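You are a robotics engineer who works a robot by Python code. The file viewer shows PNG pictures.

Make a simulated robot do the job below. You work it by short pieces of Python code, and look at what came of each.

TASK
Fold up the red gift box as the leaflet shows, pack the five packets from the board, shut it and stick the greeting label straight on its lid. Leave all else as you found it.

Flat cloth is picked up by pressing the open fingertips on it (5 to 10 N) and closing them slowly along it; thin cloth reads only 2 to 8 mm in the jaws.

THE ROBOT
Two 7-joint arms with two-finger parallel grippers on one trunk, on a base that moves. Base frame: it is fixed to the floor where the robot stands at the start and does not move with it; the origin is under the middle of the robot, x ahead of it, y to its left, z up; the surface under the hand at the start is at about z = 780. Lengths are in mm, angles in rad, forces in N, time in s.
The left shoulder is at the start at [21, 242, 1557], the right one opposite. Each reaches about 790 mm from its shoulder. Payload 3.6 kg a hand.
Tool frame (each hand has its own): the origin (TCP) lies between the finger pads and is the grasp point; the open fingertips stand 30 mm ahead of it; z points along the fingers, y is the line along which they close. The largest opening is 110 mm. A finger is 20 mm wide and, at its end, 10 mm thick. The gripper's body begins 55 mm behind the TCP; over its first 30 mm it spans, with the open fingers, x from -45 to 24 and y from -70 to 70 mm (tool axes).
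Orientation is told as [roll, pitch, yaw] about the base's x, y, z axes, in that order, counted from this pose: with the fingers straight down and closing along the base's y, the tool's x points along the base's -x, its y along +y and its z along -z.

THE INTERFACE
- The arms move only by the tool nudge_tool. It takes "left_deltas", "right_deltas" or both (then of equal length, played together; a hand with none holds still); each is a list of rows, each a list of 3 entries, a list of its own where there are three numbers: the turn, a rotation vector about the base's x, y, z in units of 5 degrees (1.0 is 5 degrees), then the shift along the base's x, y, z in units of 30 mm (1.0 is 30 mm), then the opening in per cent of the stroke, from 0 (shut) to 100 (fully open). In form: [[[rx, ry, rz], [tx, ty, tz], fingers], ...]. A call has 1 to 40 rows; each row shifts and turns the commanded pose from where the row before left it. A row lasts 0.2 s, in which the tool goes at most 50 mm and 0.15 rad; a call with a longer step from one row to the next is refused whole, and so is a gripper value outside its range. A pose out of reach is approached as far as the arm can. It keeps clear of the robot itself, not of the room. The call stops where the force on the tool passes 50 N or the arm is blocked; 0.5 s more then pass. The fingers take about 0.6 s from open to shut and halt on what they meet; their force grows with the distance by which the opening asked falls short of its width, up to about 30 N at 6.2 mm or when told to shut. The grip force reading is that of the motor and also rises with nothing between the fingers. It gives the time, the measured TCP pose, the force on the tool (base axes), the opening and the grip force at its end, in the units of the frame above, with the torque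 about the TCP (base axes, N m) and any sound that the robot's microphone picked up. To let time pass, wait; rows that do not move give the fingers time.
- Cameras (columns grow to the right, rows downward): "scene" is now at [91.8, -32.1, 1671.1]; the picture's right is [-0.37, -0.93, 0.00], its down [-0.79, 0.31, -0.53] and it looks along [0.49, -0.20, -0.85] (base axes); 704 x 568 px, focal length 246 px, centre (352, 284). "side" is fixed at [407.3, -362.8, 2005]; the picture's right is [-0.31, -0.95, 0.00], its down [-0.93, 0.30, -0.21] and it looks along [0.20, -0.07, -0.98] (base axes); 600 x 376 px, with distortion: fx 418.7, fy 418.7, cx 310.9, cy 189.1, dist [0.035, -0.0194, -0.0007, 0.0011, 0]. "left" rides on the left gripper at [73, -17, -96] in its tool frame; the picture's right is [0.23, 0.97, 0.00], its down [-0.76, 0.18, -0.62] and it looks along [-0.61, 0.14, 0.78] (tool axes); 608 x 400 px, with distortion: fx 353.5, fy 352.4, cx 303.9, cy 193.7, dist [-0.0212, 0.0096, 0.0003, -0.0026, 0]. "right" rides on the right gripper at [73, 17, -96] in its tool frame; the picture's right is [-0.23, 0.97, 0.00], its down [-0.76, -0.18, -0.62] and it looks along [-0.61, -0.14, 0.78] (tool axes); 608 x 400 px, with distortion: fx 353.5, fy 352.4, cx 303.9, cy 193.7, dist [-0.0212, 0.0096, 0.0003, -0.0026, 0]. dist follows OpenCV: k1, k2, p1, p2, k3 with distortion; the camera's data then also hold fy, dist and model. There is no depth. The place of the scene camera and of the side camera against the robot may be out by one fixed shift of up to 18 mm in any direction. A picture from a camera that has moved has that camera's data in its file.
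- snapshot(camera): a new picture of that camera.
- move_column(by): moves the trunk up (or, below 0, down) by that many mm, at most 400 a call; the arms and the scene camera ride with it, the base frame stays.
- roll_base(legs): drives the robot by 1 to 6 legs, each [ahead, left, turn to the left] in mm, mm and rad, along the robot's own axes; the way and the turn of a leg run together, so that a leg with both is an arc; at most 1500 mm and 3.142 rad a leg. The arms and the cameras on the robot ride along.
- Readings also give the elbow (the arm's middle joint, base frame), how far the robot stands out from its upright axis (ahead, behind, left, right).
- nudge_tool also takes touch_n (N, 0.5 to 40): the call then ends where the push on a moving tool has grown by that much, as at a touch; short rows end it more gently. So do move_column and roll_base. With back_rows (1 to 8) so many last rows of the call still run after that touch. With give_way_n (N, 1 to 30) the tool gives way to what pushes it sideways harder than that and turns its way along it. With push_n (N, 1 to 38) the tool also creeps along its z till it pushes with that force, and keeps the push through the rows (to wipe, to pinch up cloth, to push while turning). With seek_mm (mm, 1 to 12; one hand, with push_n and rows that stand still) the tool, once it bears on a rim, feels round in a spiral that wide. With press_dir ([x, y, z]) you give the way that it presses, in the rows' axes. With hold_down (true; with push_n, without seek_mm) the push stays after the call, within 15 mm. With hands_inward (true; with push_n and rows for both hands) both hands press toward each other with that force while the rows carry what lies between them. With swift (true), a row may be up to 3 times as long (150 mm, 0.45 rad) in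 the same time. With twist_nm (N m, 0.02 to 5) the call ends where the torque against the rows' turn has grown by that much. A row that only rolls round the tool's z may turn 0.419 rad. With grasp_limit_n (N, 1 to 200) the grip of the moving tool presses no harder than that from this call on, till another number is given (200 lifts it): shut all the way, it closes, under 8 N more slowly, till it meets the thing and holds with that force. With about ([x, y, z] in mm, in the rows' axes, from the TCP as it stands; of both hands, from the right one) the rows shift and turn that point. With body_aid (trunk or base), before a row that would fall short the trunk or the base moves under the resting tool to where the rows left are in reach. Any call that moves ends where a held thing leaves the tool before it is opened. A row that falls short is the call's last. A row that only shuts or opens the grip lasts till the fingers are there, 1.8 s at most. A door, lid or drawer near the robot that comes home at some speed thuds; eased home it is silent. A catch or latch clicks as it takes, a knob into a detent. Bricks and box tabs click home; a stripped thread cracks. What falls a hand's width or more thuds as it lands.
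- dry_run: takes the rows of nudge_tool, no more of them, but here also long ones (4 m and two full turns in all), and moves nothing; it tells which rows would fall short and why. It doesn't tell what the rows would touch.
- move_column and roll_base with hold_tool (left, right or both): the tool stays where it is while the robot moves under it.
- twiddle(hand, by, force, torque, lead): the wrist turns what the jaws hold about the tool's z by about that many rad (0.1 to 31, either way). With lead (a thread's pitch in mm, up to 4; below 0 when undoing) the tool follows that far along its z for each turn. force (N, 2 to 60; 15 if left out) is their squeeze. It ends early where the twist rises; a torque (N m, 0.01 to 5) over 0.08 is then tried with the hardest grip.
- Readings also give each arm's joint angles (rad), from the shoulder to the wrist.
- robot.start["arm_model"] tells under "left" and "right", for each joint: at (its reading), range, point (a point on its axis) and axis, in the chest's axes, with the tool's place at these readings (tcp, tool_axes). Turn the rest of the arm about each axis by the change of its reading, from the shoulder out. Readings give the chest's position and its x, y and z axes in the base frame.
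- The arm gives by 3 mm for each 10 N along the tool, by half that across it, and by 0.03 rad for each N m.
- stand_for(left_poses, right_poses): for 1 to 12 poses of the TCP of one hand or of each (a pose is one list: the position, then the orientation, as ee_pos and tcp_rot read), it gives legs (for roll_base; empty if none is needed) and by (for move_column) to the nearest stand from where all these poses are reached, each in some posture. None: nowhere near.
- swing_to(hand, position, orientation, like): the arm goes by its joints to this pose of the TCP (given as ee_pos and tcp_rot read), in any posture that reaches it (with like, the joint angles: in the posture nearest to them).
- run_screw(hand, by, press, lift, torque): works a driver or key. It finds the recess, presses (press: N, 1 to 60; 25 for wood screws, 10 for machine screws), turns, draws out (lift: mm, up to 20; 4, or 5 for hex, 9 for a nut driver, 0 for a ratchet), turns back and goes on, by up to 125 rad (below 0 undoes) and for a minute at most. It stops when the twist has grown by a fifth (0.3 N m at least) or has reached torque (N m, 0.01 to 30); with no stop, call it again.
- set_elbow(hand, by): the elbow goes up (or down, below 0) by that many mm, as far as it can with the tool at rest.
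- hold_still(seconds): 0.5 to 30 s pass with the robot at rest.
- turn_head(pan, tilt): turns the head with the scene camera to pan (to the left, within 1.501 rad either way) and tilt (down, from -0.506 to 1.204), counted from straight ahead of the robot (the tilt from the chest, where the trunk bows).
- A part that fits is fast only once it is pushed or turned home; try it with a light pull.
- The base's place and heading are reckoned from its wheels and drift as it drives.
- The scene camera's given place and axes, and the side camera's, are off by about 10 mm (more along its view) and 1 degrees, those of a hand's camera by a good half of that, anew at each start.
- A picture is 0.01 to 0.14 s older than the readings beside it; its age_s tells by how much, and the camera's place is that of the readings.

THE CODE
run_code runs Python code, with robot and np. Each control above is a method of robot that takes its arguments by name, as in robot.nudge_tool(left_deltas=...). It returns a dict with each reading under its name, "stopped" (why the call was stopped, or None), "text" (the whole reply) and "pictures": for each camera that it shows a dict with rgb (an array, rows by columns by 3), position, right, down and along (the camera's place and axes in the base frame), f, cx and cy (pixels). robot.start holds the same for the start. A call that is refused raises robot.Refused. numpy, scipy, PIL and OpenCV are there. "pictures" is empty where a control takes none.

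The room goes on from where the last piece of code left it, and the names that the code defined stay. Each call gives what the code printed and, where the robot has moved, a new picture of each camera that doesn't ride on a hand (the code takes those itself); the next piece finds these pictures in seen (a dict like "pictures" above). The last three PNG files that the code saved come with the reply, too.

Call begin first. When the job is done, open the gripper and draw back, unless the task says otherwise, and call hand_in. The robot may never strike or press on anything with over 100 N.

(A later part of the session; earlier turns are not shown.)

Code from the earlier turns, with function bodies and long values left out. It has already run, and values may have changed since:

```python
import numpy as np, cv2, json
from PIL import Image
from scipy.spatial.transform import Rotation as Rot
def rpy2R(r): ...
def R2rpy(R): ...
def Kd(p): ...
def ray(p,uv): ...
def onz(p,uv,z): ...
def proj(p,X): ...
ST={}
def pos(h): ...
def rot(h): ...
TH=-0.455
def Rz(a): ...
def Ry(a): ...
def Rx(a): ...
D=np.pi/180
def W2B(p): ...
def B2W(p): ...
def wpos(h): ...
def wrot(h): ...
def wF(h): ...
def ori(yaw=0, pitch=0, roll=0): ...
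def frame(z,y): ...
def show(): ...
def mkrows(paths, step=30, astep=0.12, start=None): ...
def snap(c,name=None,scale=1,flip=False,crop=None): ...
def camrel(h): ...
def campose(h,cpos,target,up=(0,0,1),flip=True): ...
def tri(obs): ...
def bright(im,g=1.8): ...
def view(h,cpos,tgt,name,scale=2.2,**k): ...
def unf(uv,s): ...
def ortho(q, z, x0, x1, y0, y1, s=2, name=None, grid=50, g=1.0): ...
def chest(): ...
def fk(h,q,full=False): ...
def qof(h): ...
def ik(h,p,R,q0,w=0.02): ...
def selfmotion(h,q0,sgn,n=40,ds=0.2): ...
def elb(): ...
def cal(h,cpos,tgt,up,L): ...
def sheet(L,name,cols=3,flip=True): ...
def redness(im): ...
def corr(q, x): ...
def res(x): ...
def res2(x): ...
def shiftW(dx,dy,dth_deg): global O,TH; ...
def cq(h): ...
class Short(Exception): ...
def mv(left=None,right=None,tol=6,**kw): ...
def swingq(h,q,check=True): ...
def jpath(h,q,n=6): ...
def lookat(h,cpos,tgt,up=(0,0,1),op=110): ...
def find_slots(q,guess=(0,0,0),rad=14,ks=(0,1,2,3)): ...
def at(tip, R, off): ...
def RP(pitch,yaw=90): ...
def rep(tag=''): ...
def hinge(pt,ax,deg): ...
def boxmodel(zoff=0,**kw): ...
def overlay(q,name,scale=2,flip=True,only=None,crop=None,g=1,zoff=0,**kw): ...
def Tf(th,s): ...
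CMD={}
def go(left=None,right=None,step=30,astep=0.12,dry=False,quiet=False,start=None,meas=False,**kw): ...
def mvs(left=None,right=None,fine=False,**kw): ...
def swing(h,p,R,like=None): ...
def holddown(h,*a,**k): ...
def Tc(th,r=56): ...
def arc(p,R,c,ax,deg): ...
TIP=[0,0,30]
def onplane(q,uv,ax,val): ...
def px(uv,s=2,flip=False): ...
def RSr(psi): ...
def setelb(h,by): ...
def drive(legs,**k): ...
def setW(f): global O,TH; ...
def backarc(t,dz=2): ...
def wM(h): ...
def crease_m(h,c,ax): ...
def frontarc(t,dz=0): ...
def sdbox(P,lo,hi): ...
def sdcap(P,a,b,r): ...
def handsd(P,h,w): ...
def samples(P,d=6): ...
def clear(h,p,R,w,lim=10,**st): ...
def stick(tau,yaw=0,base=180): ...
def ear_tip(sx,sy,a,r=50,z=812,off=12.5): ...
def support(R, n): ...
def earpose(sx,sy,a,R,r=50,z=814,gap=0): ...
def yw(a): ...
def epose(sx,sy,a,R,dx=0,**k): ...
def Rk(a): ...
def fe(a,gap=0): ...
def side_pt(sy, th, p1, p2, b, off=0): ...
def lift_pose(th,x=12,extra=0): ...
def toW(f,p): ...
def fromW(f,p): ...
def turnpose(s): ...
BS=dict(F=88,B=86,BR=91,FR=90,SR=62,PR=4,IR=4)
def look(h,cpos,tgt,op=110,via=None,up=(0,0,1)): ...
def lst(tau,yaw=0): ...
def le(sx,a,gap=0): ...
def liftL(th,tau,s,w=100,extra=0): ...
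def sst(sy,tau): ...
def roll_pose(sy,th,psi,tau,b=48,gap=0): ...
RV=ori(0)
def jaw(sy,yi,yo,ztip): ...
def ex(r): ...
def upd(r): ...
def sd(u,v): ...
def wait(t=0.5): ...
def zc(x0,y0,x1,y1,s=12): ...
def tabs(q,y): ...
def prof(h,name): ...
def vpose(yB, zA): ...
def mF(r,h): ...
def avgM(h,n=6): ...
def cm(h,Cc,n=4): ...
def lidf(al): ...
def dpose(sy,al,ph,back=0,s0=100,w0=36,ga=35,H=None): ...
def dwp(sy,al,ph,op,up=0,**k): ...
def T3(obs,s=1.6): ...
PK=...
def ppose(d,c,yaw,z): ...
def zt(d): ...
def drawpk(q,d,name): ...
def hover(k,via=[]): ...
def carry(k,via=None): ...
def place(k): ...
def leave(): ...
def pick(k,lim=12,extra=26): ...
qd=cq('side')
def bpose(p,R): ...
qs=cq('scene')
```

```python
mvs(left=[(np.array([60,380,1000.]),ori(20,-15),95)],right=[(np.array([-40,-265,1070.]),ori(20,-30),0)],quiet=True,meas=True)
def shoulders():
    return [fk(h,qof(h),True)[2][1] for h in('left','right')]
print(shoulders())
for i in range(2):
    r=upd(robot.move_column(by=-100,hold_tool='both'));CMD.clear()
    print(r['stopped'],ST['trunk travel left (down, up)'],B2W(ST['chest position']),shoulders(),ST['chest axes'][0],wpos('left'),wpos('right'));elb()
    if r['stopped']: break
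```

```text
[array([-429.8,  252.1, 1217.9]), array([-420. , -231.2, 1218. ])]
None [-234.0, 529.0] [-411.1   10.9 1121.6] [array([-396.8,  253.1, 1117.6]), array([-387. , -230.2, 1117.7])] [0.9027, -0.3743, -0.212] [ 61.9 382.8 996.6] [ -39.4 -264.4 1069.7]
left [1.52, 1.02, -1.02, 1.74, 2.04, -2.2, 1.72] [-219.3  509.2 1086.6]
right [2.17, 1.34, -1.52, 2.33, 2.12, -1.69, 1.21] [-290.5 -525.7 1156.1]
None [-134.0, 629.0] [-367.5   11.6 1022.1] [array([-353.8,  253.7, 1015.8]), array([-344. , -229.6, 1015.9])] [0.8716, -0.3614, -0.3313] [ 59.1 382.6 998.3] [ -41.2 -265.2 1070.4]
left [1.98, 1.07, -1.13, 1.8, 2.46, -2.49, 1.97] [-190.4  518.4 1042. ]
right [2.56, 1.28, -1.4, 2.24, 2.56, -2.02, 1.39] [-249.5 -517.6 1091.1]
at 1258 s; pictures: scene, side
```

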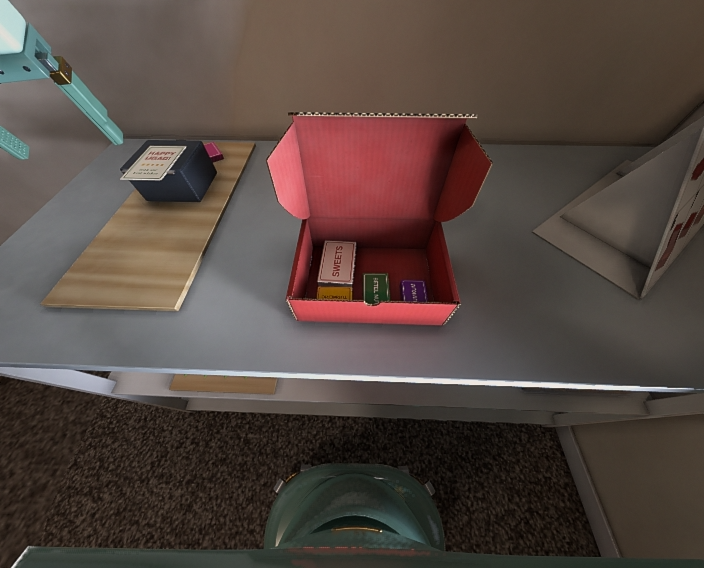

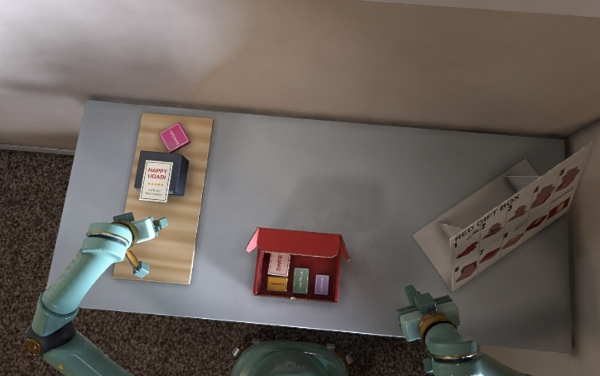

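```python
qs2=cq('scene');X,e=tri([(qs,(355,430)),(qs2,(355,463))]);print('base front',B2W(X),e,'cam',B2W(qs2['position']))
BASE0=list(ST['robot x, y, heading'])
drive([[0,130,0],[85,0,0],[0,0,-0.17]])
print(shoulders());show();elb()
```

```text
base front [-292.4    2.5  161.4] [np.float64(1.2717411845843702), np.float64(1.2717411845843285)] cam [-236.4   14.6 1128.4]
stopped None base [-405.2  137.3    0. ] -8.465935794744745 [591.0, 321.0, 577.0, 599.0]
[array([-232.3,  356.3, 1016.7]), array([-305. , -121.6, 1017. ])]
l [199.6 414.3 995.9] rpy [ -0.2 -15.   10.1] F [-0.3 -0.1 -0.7] M [-0.02, 0.02, 0.04] op 95.0 gf 0.2
r [ -10.3 -207.2 1069.6] rpy [  0.  -30.3  10.2] F [-0.4  0.2 -0.6] M [-0.01, -0.01, 0.0] op 0.3 gf 23.1
stopped None t 1261.2
left [1.98, 1.07, -1.13, 1.8, 2.46, -2.48, 1.97] [ -23.5  588.4 1041.2]
right [2.56, 1.28, -1.4, 2.25, 2.56, -2.02, 1.39] [-259.9 -422.8 1092.1]
at 1261 s; pictures: scene, side
```

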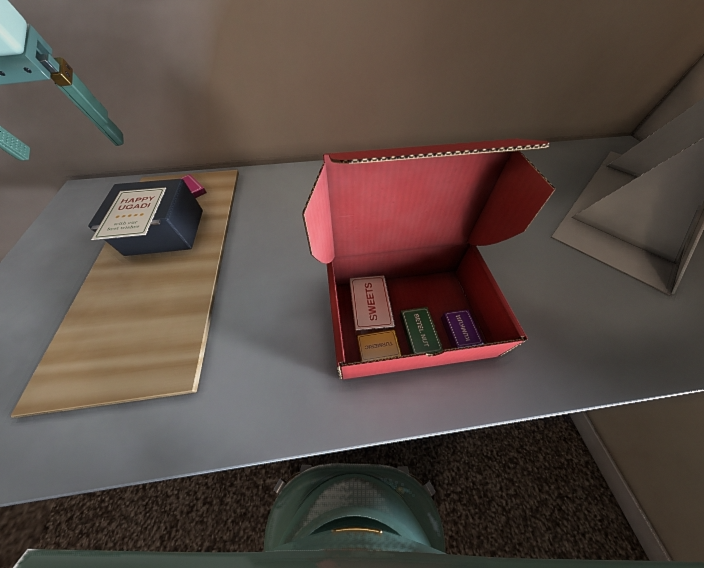

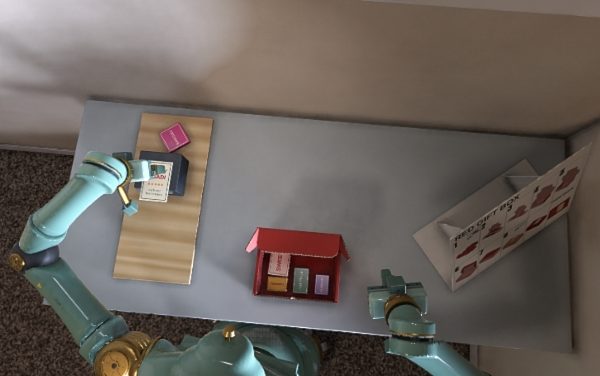

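```python
VP=[]
for p,R in((np.array([315,405,945.]),ori(5,0)),(np.array([335,385,925.]),ori(45,-3))):
    mvs(left=[(p,R,110)],quiet=True,meas=True);VP.append(cq('left'));elb()
for i,q in enumerate(VP): overlay(q,'ab'[i],scale=1.6,only=['no'])
```

```text
left [1.95, 0.66, -1.16, 0.96, 2.34, -2.53, 1.5] [  50.7  486.  1036.6]
right [2.56, 1.28, -1.4, 2.24, 2.57, -2.02, 1.39] [-258.  -422.5 1090.7]
left [1.98, 0.58, -1.28, 0.85, 2.2, -2.31, 2.02] [  61.   463.1 1040.8]
right [2.56, 1.28, -1.4, 2.24, 2.57, -2.02, 1.39] [-258.  -422.5 1090.7]
at 1265 s; pictures: scene, side, a.png, b.png
```

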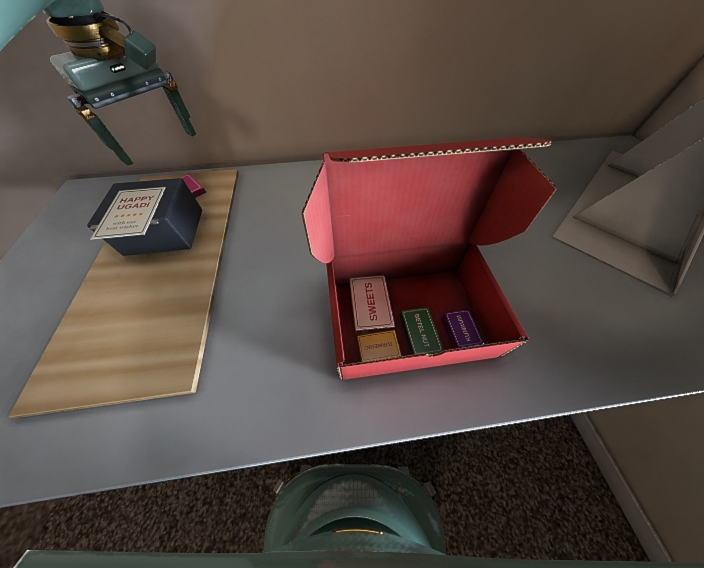

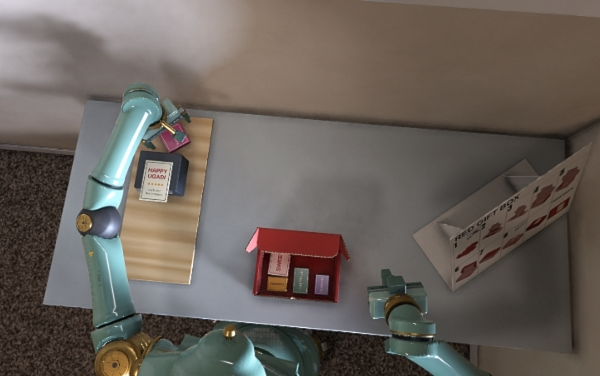

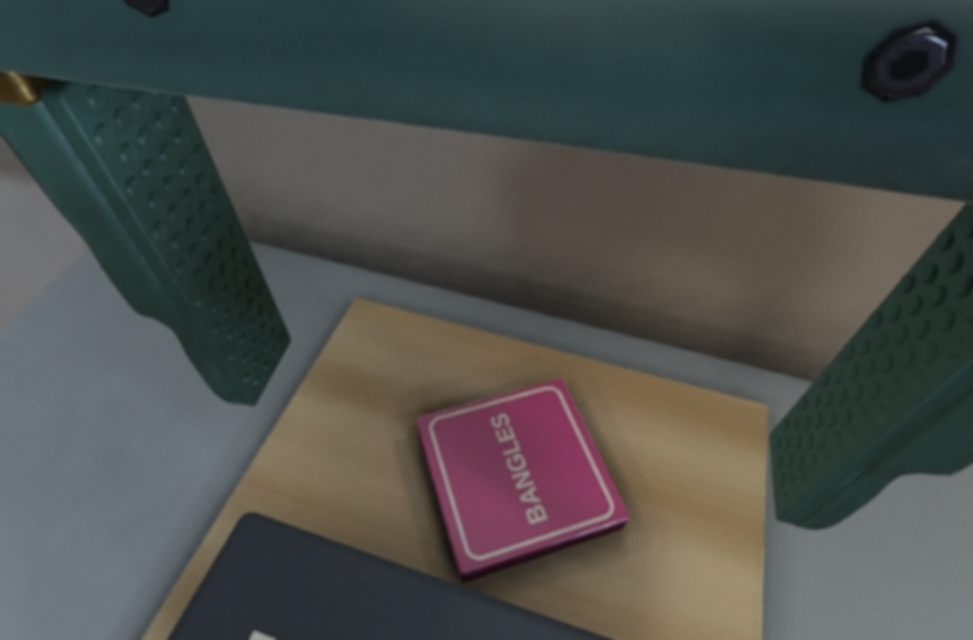

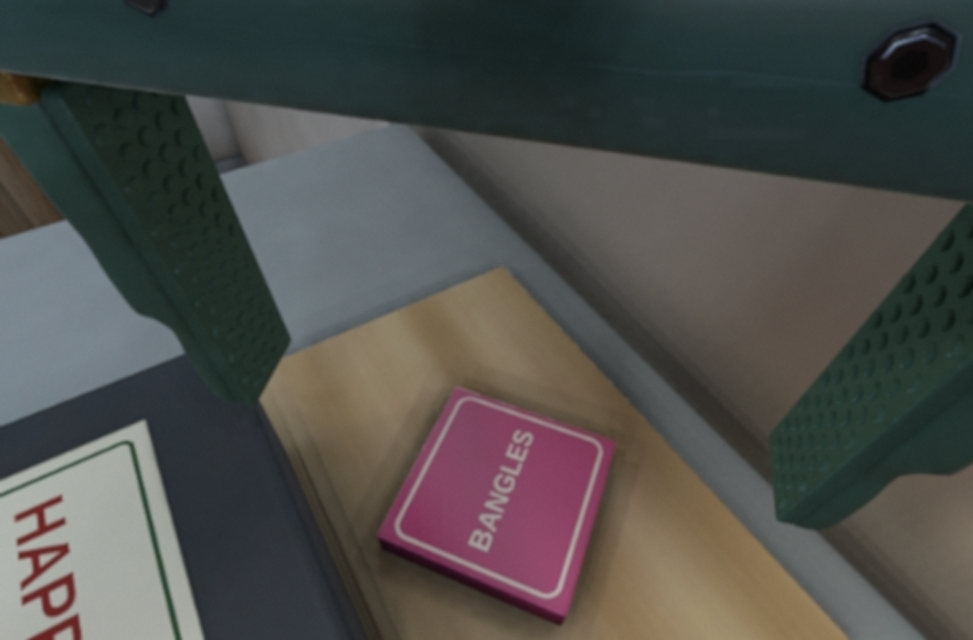

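```python
Pp=[T3([(0,a),(1,b)]) for a,b in(((416,417),(456,387)),((563,378),(618,441)),((629,519),(566,617)),((461,574),(378,537)))]
for x in Pp: print(x)
Pp=np.array([x[0] for x in Pp]);c=Pp.mean(0);e1=(Pp[0]+Pp[1]-Pp[2]-Pp[3])/2;e2=(Pp[0]+Pp[3]-Pp[1]-Pp[2])/2
print(c,np.linalg.norm(e1),np.linalg.norm(e2),np.arctan2(e1[1],e1[0])/D,np.arctan2(e2[1],e2[0])/D-90)
print('board corner',T3([(0,(355,298)),(1,(505,267))]),'label',T3([(0,(252,631)),(1,(146,420))]))
for uv in((245,511),(600,632)): print('block back',B2W(onz(VP[0],px(uv,1.6,True),867)))
print('wall',B2W(onz(VP[0],px((550,320),1.6,True),780)))
```

```text
(array([363. , 456.1, 804.6]), np.float64(0.37468630980150414))
(array([403. , 399.6, 806.2]), np.float64(0.2575730129180904))
(array([347.9, 359.8, 803.4]), np.float64(0.2545070002064471))
(array([307.6, 415.6, 802.6]), np.float64(0.029478449834038467))
[355.4 407.8 804.2] 68.34898678529659 69.00433357624092 36.0321863886831 35.51542849221508
board corner (array([433. , 524.3, 785.6]), np.float64(0.08444947290871303)) label (array([262.9, 453.9, 864.4]), np.float64(0.1264464620825832))
block back [288.8 471.6 867. ]
block back [289.8 370.3 867. ]
wall [456.3 416.6 780. ]
at 1265 s; pictures: none, as the robot has not moved
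```

```python
PK['ban']=dict(c=(355.4,407.8),yaw=35.8,w=69,l=68.5,top=804,off=2,pitch=-6,to=(37,-46))
d=PK['ban'];p,R=ppose(d,d['c'],d['yaw'],zt(d))
mvs(left=[(p+[0,0,90],R,88),(p+[0,0,35],R,88)],quiet=True,meas=True,fine=True);drawpk(cq('left'),d,'a');elb()
pick('ban',extra=19)
mvs(left=[(p+[0,-5,120],R,0)],quiet=True,step=20);show()
```

```text
left [1.83, 0.59, -1.22, 0.83, 1.94, -2.1, 1.68] [  61.9  463.5 1006.3]
right [2.56, 1.28, -1.4, 2.24, 2.57, -2.02, 1.39] [-257.7 -424.7 1091.4]
ban held 69.4 10.5 [0.1 0.1 0.7] [ 0.1  0.  -0.5]
lifted 69.4 [-0.1  0.2 -0.3]
l [354.3 401.9 943.6] rpy [ 0.1 -6.  35.4] F [-0.6  0.4 -0.9] M [-0.01, 0.0, -0.01] op 69.4 gf 10.5
r [ -10.  -207.5 1069.4] rpy [  0.  -30.3  10.2] F [0.1 0.1 0. ] M [0.03, 0.0, -0.01] op 0.3 gf 23.2
stopped None t 1277.8
at 1278 s; pictures: scene, side, a.png, c.png
```

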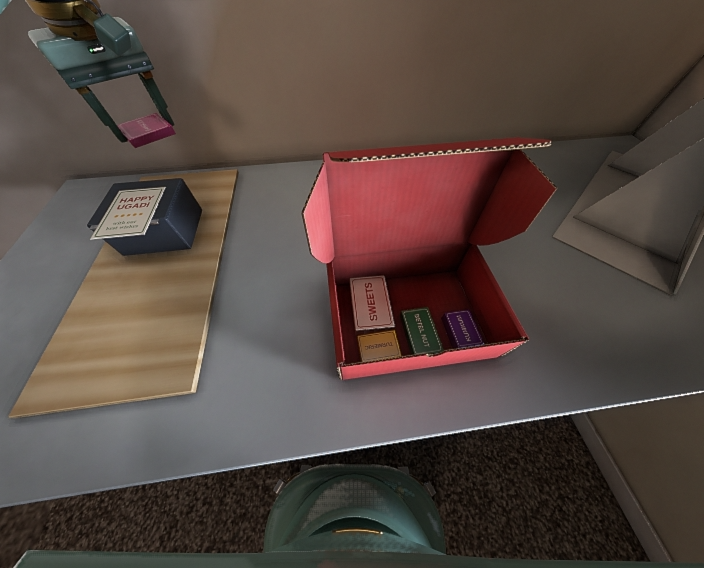

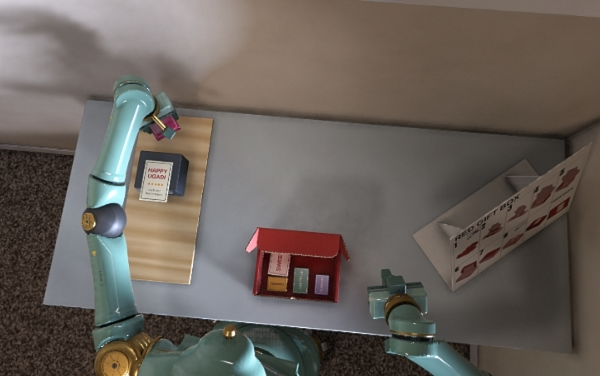

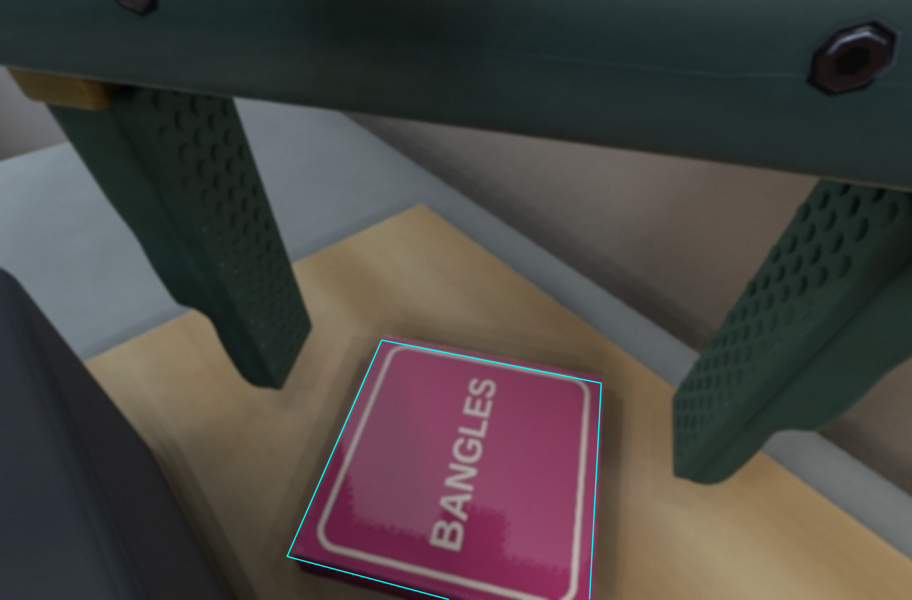

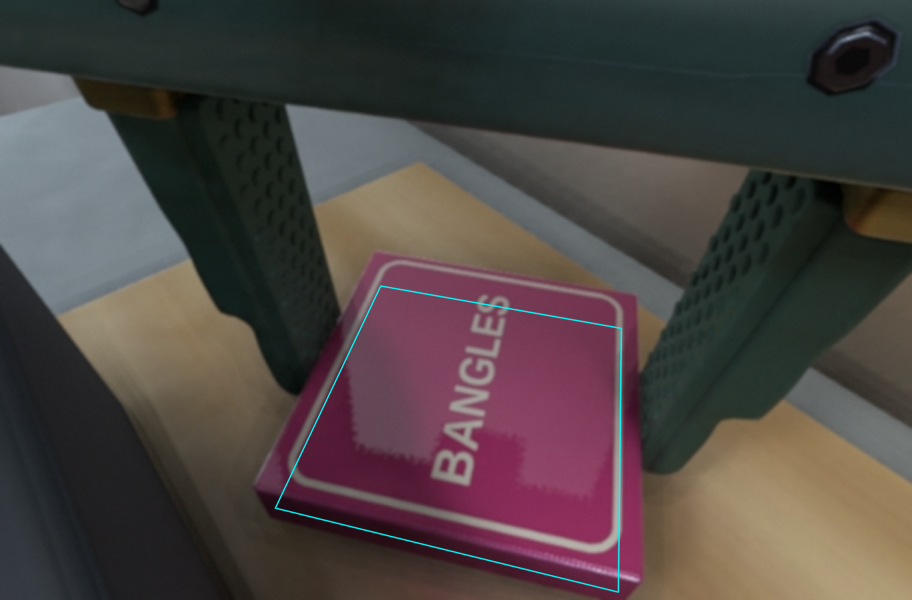

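```python
mvs(left=[(np.array([210,410,985.]),ori(10,-6),0)],quiet=True,step=25)
drive([[0,0,0.17],[-85,0,0],[0,-130,0]]);print(BASE0,ST['robot x, y, heading'])
r=upd(robot.move_column(by=200,hold_tool='both'));CMD.clear();print(r['stopped'],B2W(ST['chest position']),ST['left_opening']);elb()
p2,R2=ppose(d,(50,390),0,zt(d)+d['dz'])
mvs(left=[(p2+[0,0,100],R2,0),(p2+[0,0,8],R2,0)],quiet=True,meas=True,fine=True,step=20)
r=go(left=[(p2-[0,0,5],R2,0)],step=1.5,touch_n=2.5,quiet=True);r=wait();p=wpos('left');print('down at',p-p2,mF(r,'left'))
go(left=[(p,R2,92)],quiet=True,meas=True);wait(.8)
c=p+30*R2[:,2]-np.array([2,0,0])
d.update(c=(c[0],c[1]),yaw=0,pitch=-19,off=-16)
mvs(left=[(p+[0,0,32],R2,92)],quiet=True)
pp,R=ppose(d,d['c'],0,zt(d));mvs(left=[(pp+[0,0,30],R,92)],quiet=True,fine=True);drawpk(cq('left'),d,'a')
p3,R3=ppose(d,d['to'],0,zt(d)-7);print(clear('left',p3,R3,76,lim=12,**BS),clear('left',p3+[0,0,85],R3,76,lim=15,**BS))
```

```text
stopped None base [-486.4   10.4    0. ] 0.8159804863745928 [608.0, 299.0, 563.0, 599.0]
[-0.9, -135.2, -0.395] [0.8, -137.7, -0.399]
None [-445.4   10.3 1221.9] 69.4
left [1.35, 0.85, -1.18, 1.38, 1.88, -1.94, 1.42] [-219.5  473.2 1153.9]
right [1.86, 1.32, -1.7, 2.31, 1.67, -1.37, 1.11] [-315.9 -521.4 1233. ]
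down at [ 1.8  1.8 -1.8] [-0.4 -0.1 -0.6]
['fing-floor 2', 'fing-FR 8', 'fing-BR 6', 'fing-SR 10', 'body-SR 9', 'fing-PR 4', 'body-PR 9', 'fing-IR 4', 'body-IR 9'] []
at 1300 s; pictures: scene, side, a.png
```

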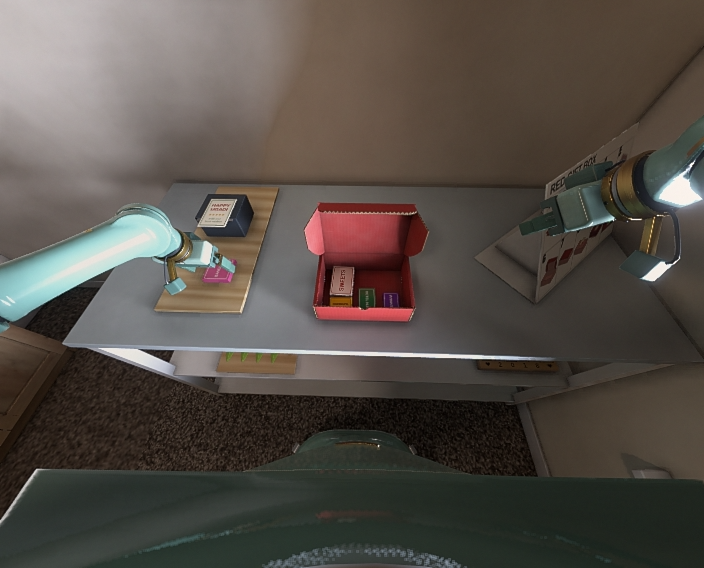

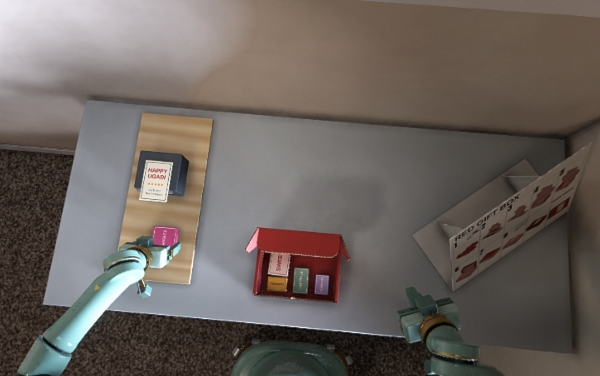

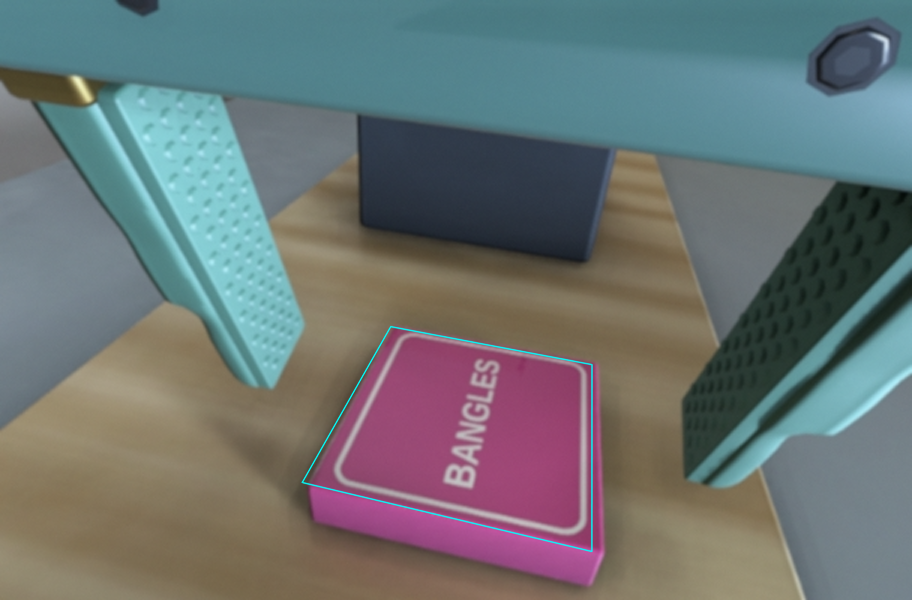

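```python
d['c']=(d['c'][0],d['c'][1]-2);d['to']=(38,-44)
pick('ban',extra=22)
p,R=ppose(d,d['c'],0,zt(d));p2,R2=ppose(d,d['to'],0,zt(d)-7+d['dz'])
mvs(left=[(p+[-8,0,50],R,0),(p+[-25,0,105],R,0),(np.array([-60,220,935.]),R2,0),(np.array([-45,p2[1],920.]),R2,0)],right=[(np.array([-90,-290,1010.]),ori(20,-10),0)]*4,quiet=True,step=25,meas=True)
qA=cq('left');overlay(qA,'a',scale=2,g=1.2,**BS)
mvs(left=[(p2+[-4,0,85],R2,0),(p2+[-4,0,30],R2,0)],quiet=True,fine=True,step=12);rep()
qB=cq('left');overlay(qB,'b',scale=2,g=1.2,**BS)
```

```text
ban held 69.5 10.1 [1.1 0.2 1. ] [ 0.2 -0.   3.5]
lifted 69.5 [ 0.1 -0.  -0.4]
 L [  8.4 -43.6 849.1] [ 0.4  0.5 -1.2] R [ -89.5 -290.8 1009.3] [-0.  -1.2  0.4] None
at 1318 s; pictures: scene, side, c.png, a.png, b.png
```

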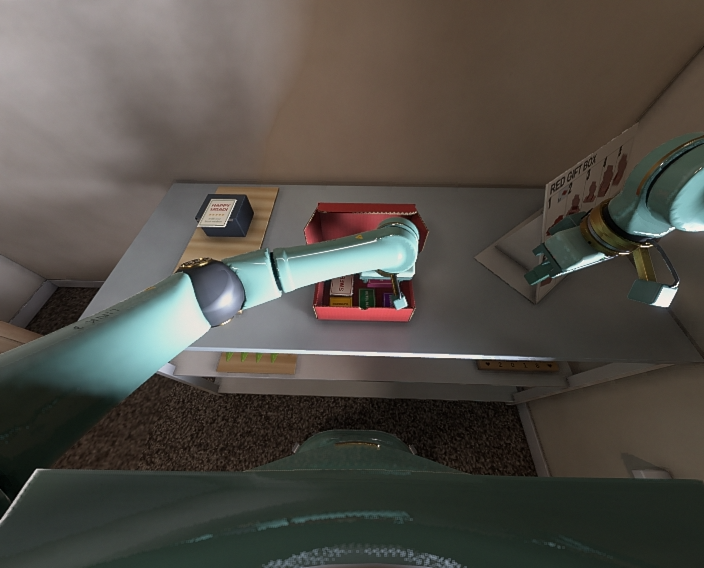

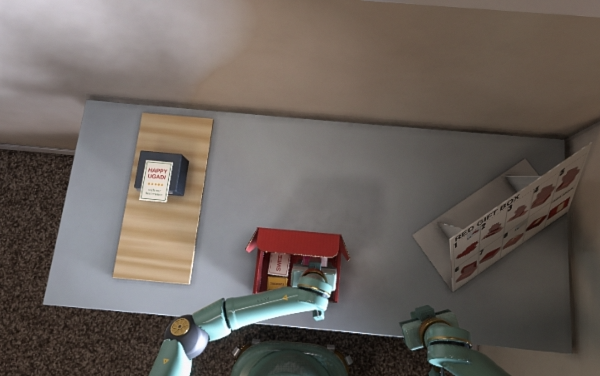

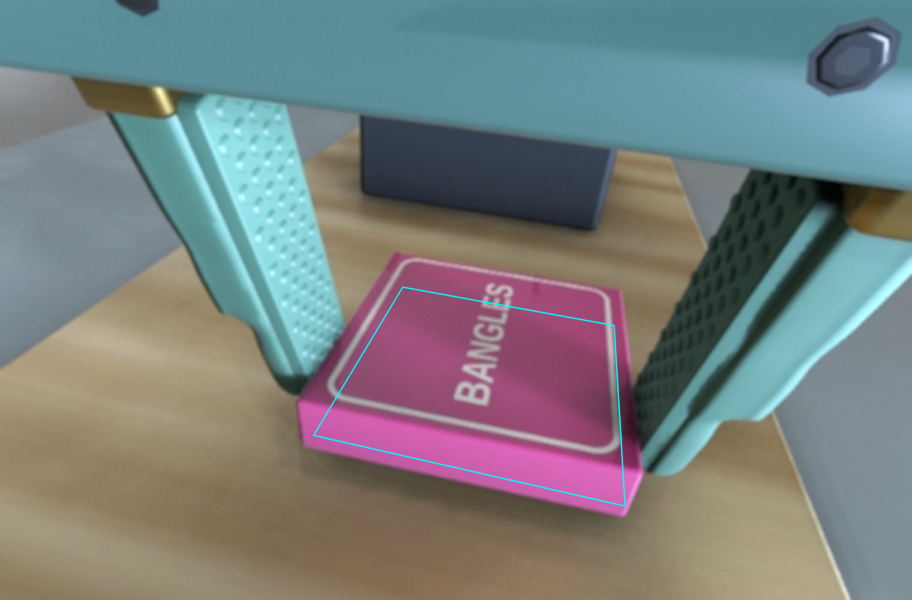

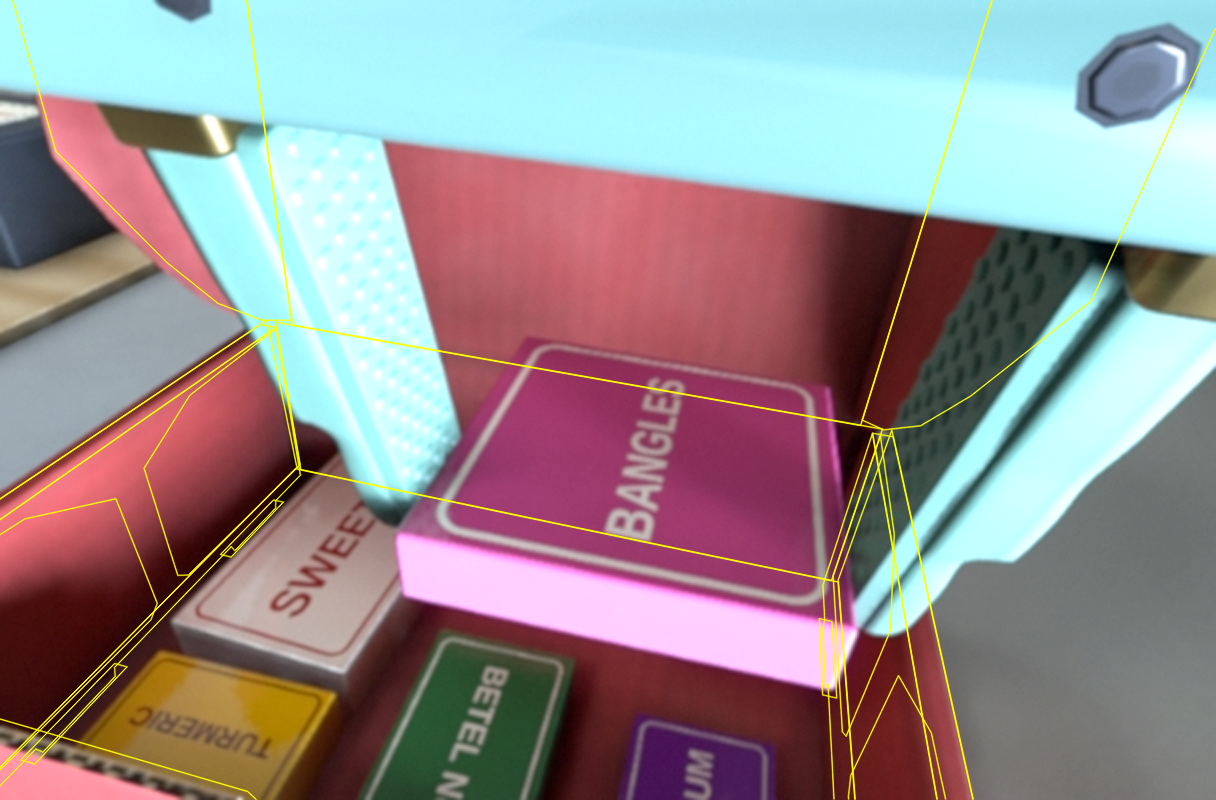

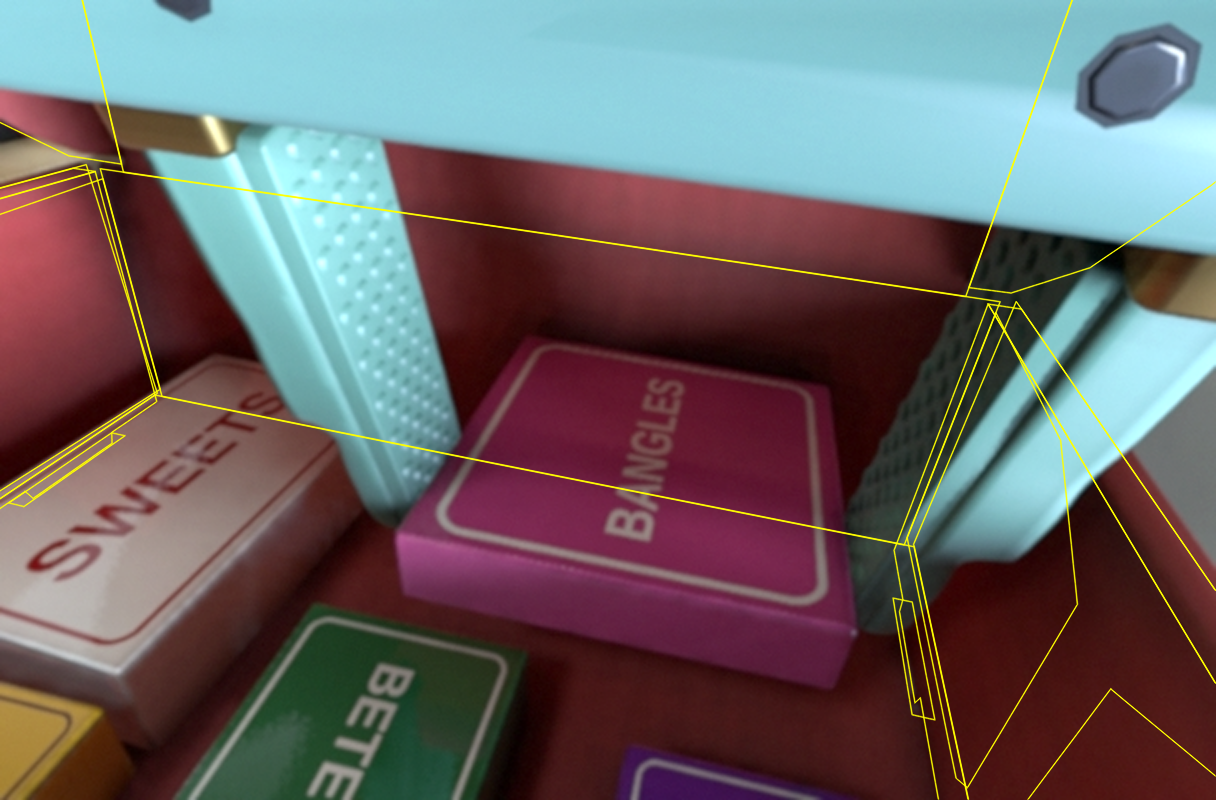

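```python
for a,b in(((441,631),(314,604)),((574,658),(527,653))):
    X,e=tri([(qA,px(a,2,True)),(qB,px(b,2,True))]);print('betel back',B2W(X),e)
zb=782.8+30
for uv in((405,594),(833,689)): print('pink front bottom',B2W(onz(qB,px(uv,2,True),zb)))
for uv in((398,535),(857,632),(527,338),(830,386)): print('pink top',B2W(onz(qB,px(uv,2,True),zb+14)))
```

```text
betel back [ 10.7  17.  788.9] [np.float64(0.9538887396682423), np.float64(0.9538887396682809)]
betel back [ 28.3 -23.4 767.2] [np.float64(0.40659932905468193), np.float64(0.4065993290547113)]
pink front bottom [  0.3 -10.4 812.8]
pink front bottom [  1.  -80.6 812.8]
pink top [ -0.3 -10.7 826.8]
pink top [  0.3 -80.5 826.8]
pink top [ 70.5  -9.  826.8]
pink top [ 72.4 -80.  826.8]
at 1318 s; pictures: none, as the robot has not moved
```

```python
for uv in((314,604),(527,653)): print('betel back',B2W(onz(qB,px(uv,2,True),797)))
mvs(left=[(p2+[0,0,24],R2,0)],quiet=True,meas=True,fine=True);rep()
r=go(left=[(p2+[0,0,-5],R2,0)],step=1.5,touch_n=2.5,quiet=True);r=wait();p=wpos('left');print('down at',p-p2,mF(r,'left'))
overlay(cq('left'),'a',scale=2,g=1.3,only=['no'])
```

```text
betel back [  5.9  12.4 797. ]
betel back [  6.4 -30.  797. ]
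 L [ 12.2 -43.2 842.8] [0.3 0.6 0. ] R [ -89.5 -290.8 1009.3] [-0.   0.1  0.5] None
down at [ 1.4  0.2 16.5] [-0.4  0.2 -0.4]
at 1323 s; pictures: scene, side, a.png
```

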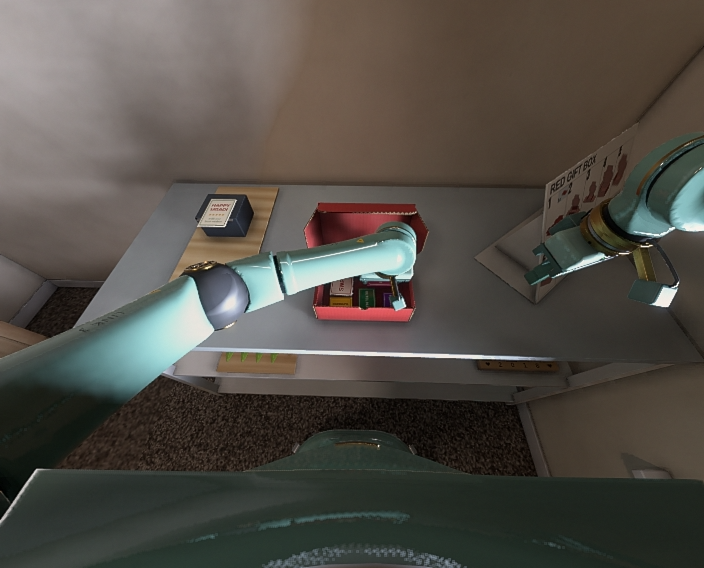

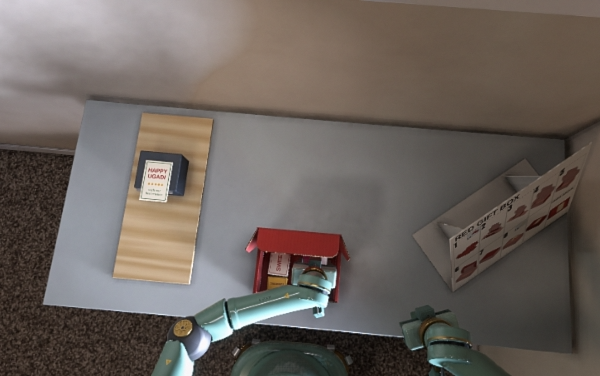

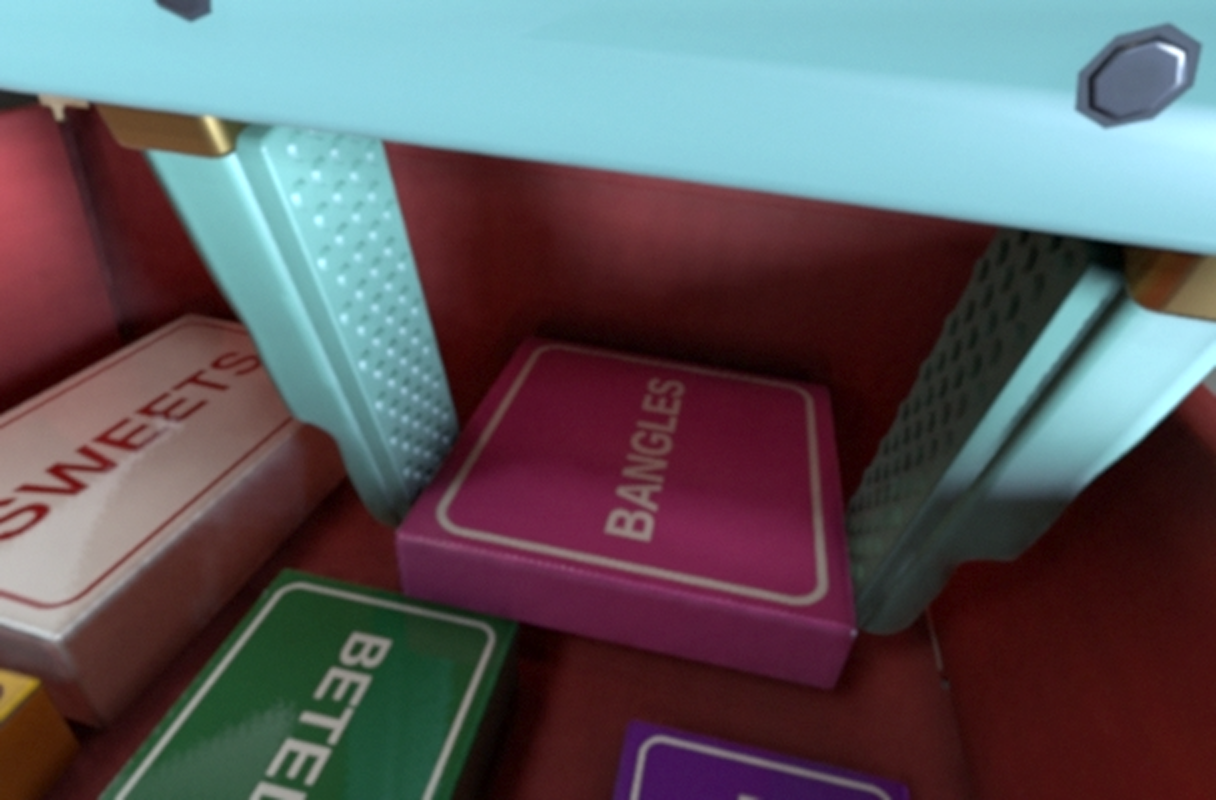

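```python
q=cq('left');print('slot end',B2W(onz(q,px((945,683),2,True),783)),'betel',B2W(onz(q,px((283,571),2,True),799)),B2W(onz(q,px((517,623),2,True),799)))
mvs(left=[(p+[0,0,2],R2,0)],quiet=True,meas=True)
r=go(left=[(p+[2.5,0,2],R2,0)],step=1,quiet=True);r=wait();print(wpos('left')-p2,mF(r,'left'))
r=go(left=[(np.array([p[0]+2.5,p[1],p2[2]-5]),R2,0)],step=1.5,touch_n=2.5,quiet=True);r=wait();print('down at',wpos('left')-p2,mF(r,'left'))
overlay(cq('left'),'a',scale=2,g=1.3,only=['no'])
```

```text
slot end [  25.  -104.9  783. ] betel [  3.3  12.8 799. ] [  3.8 -29.1 799. ]
[ 2.3 -0.1 17.7] [-0.7 -0.2 -1. ]
down at [ 3.2 -0.  15.6] [-0.  -0.4 -0.3]
at 1327 s; pictures: scene, side, a.png
```

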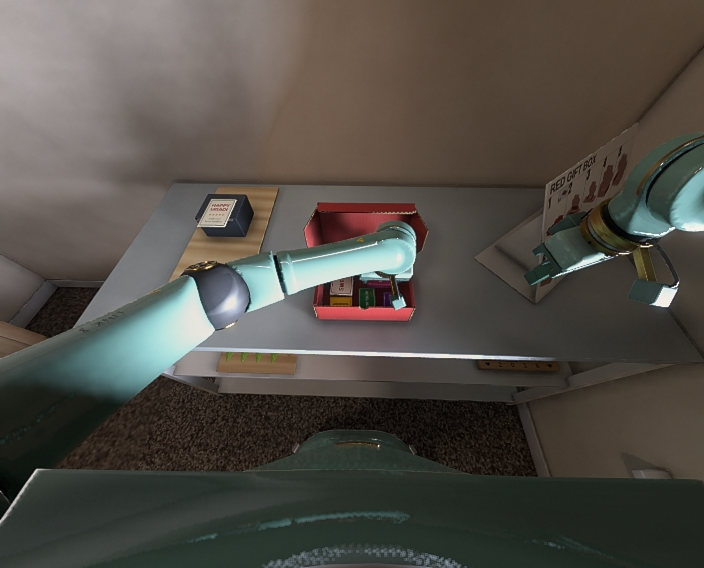

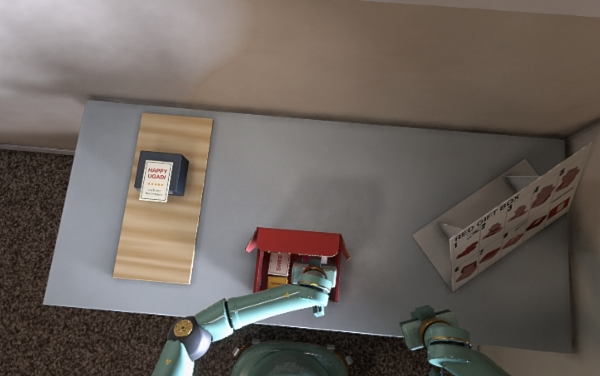

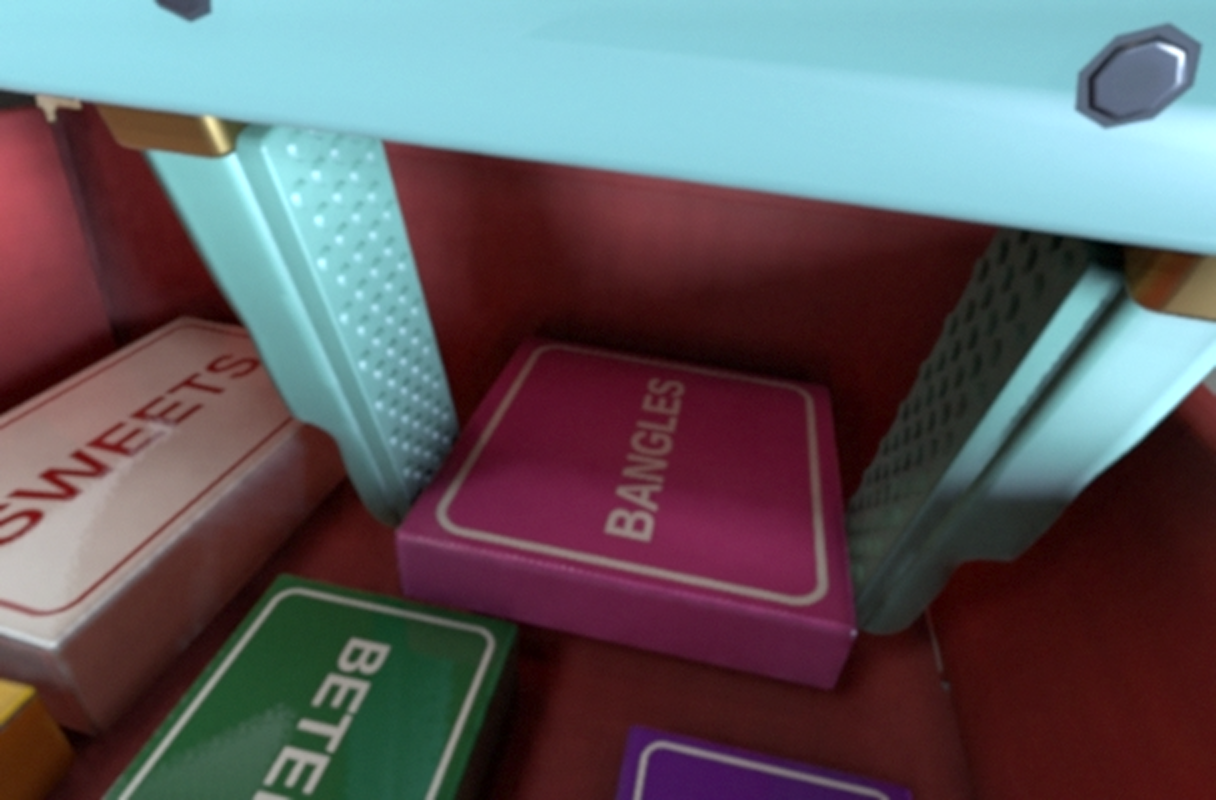

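```python
p=wpos('left')
mvs(left=[(p+[-3,0,5],R2,0),(p+[-8,0,75],R2,0),(np.array([-45,-30,925.]),R2,0),(np.array([-60,230,945.]),R2,0)],quiet=True,meas=True,step=20)
Rn=ori(0,-14)
mvs(right=[(np.array([-70,-150,960.]),Rn,0),(np.array([-30,-9,915.]),Rn,0)],quiet=True,meas=True,fine=True)
qR=cq('right');overlay(qR,'a',scale=2,g=1.3,**BS)
```

```text
at 1337 s; pictures: scene, side, a.png
```

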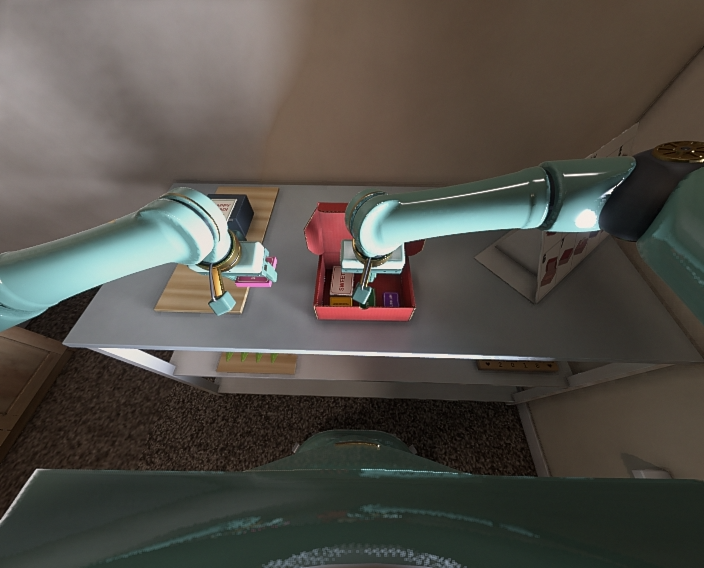

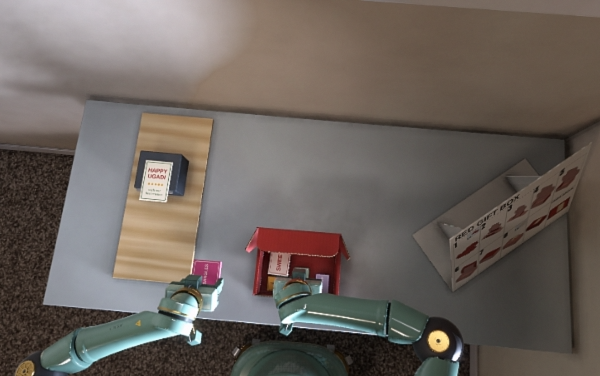

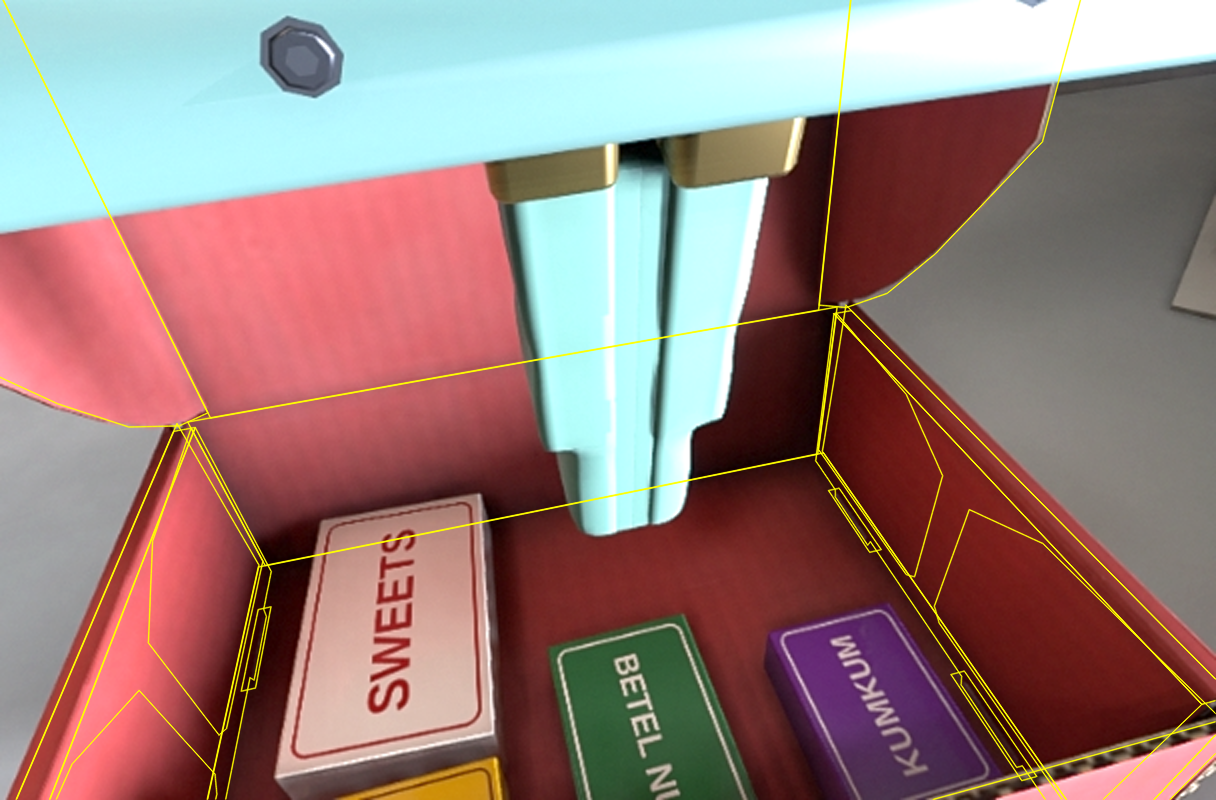

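```python
def betel(q,uvs): return [B2W(onz(q,px(uv,2,True),798.5)) for uv in uvs]
B=betel(qR,((549,647),(684,612)));print(B);xb=np.mean(B,0)[0];yb=np.mean(B,0)[1]
t0=np.array([xb+12.8+6,yb,788.5]);pn=at(t0,Rn,TIP)
print(clear('right',pn,Rn,0,lim=12,**BS),clear('right',pn+[0,0,70],Rn,0,lim=12,**BS))
mvs(right=[(pn+[-5,0,70],Rn,0),(pn+[0,0,25],Rn,0)],quiet=True,fine=True,step=15)
r=go(right=[(pn,Rn,0)],step=4,touch_n=3,quiet=True);print(ex(r));mvs(right=[(pn,Rn,0)],quiet=True,meas=True);print(wpos('right')-pn)
mvs(right=[(pn+[-10,0,0],Rn,0)],step=1.5,quiet=True);print(wpos('right')-pn,wF('right'))
mvs(right=[(pn+[-3,0,3],Rn,0),(pn+[-8,0,70],Rn,0),(np.array([-30,-9,915.]),Rn,0)],quiet=True,fine=True,step=15)
qR=cq('right');overlay(qR,'a',scale=2,g=1.3,**BS)
```

```text
[array([  4.4,  10.6, 798.5]), array([  6. , -31.4, 798.5])]
['fing-floor 4', 'wrist-T 11'] ['wrist-T 10']
[]
[-0.4 -1.1  1. ]
[-9.4 -0.9  1.2] [0.6 0.4 0.2]
at 1350 s; pictures: scene, side, a.png
```

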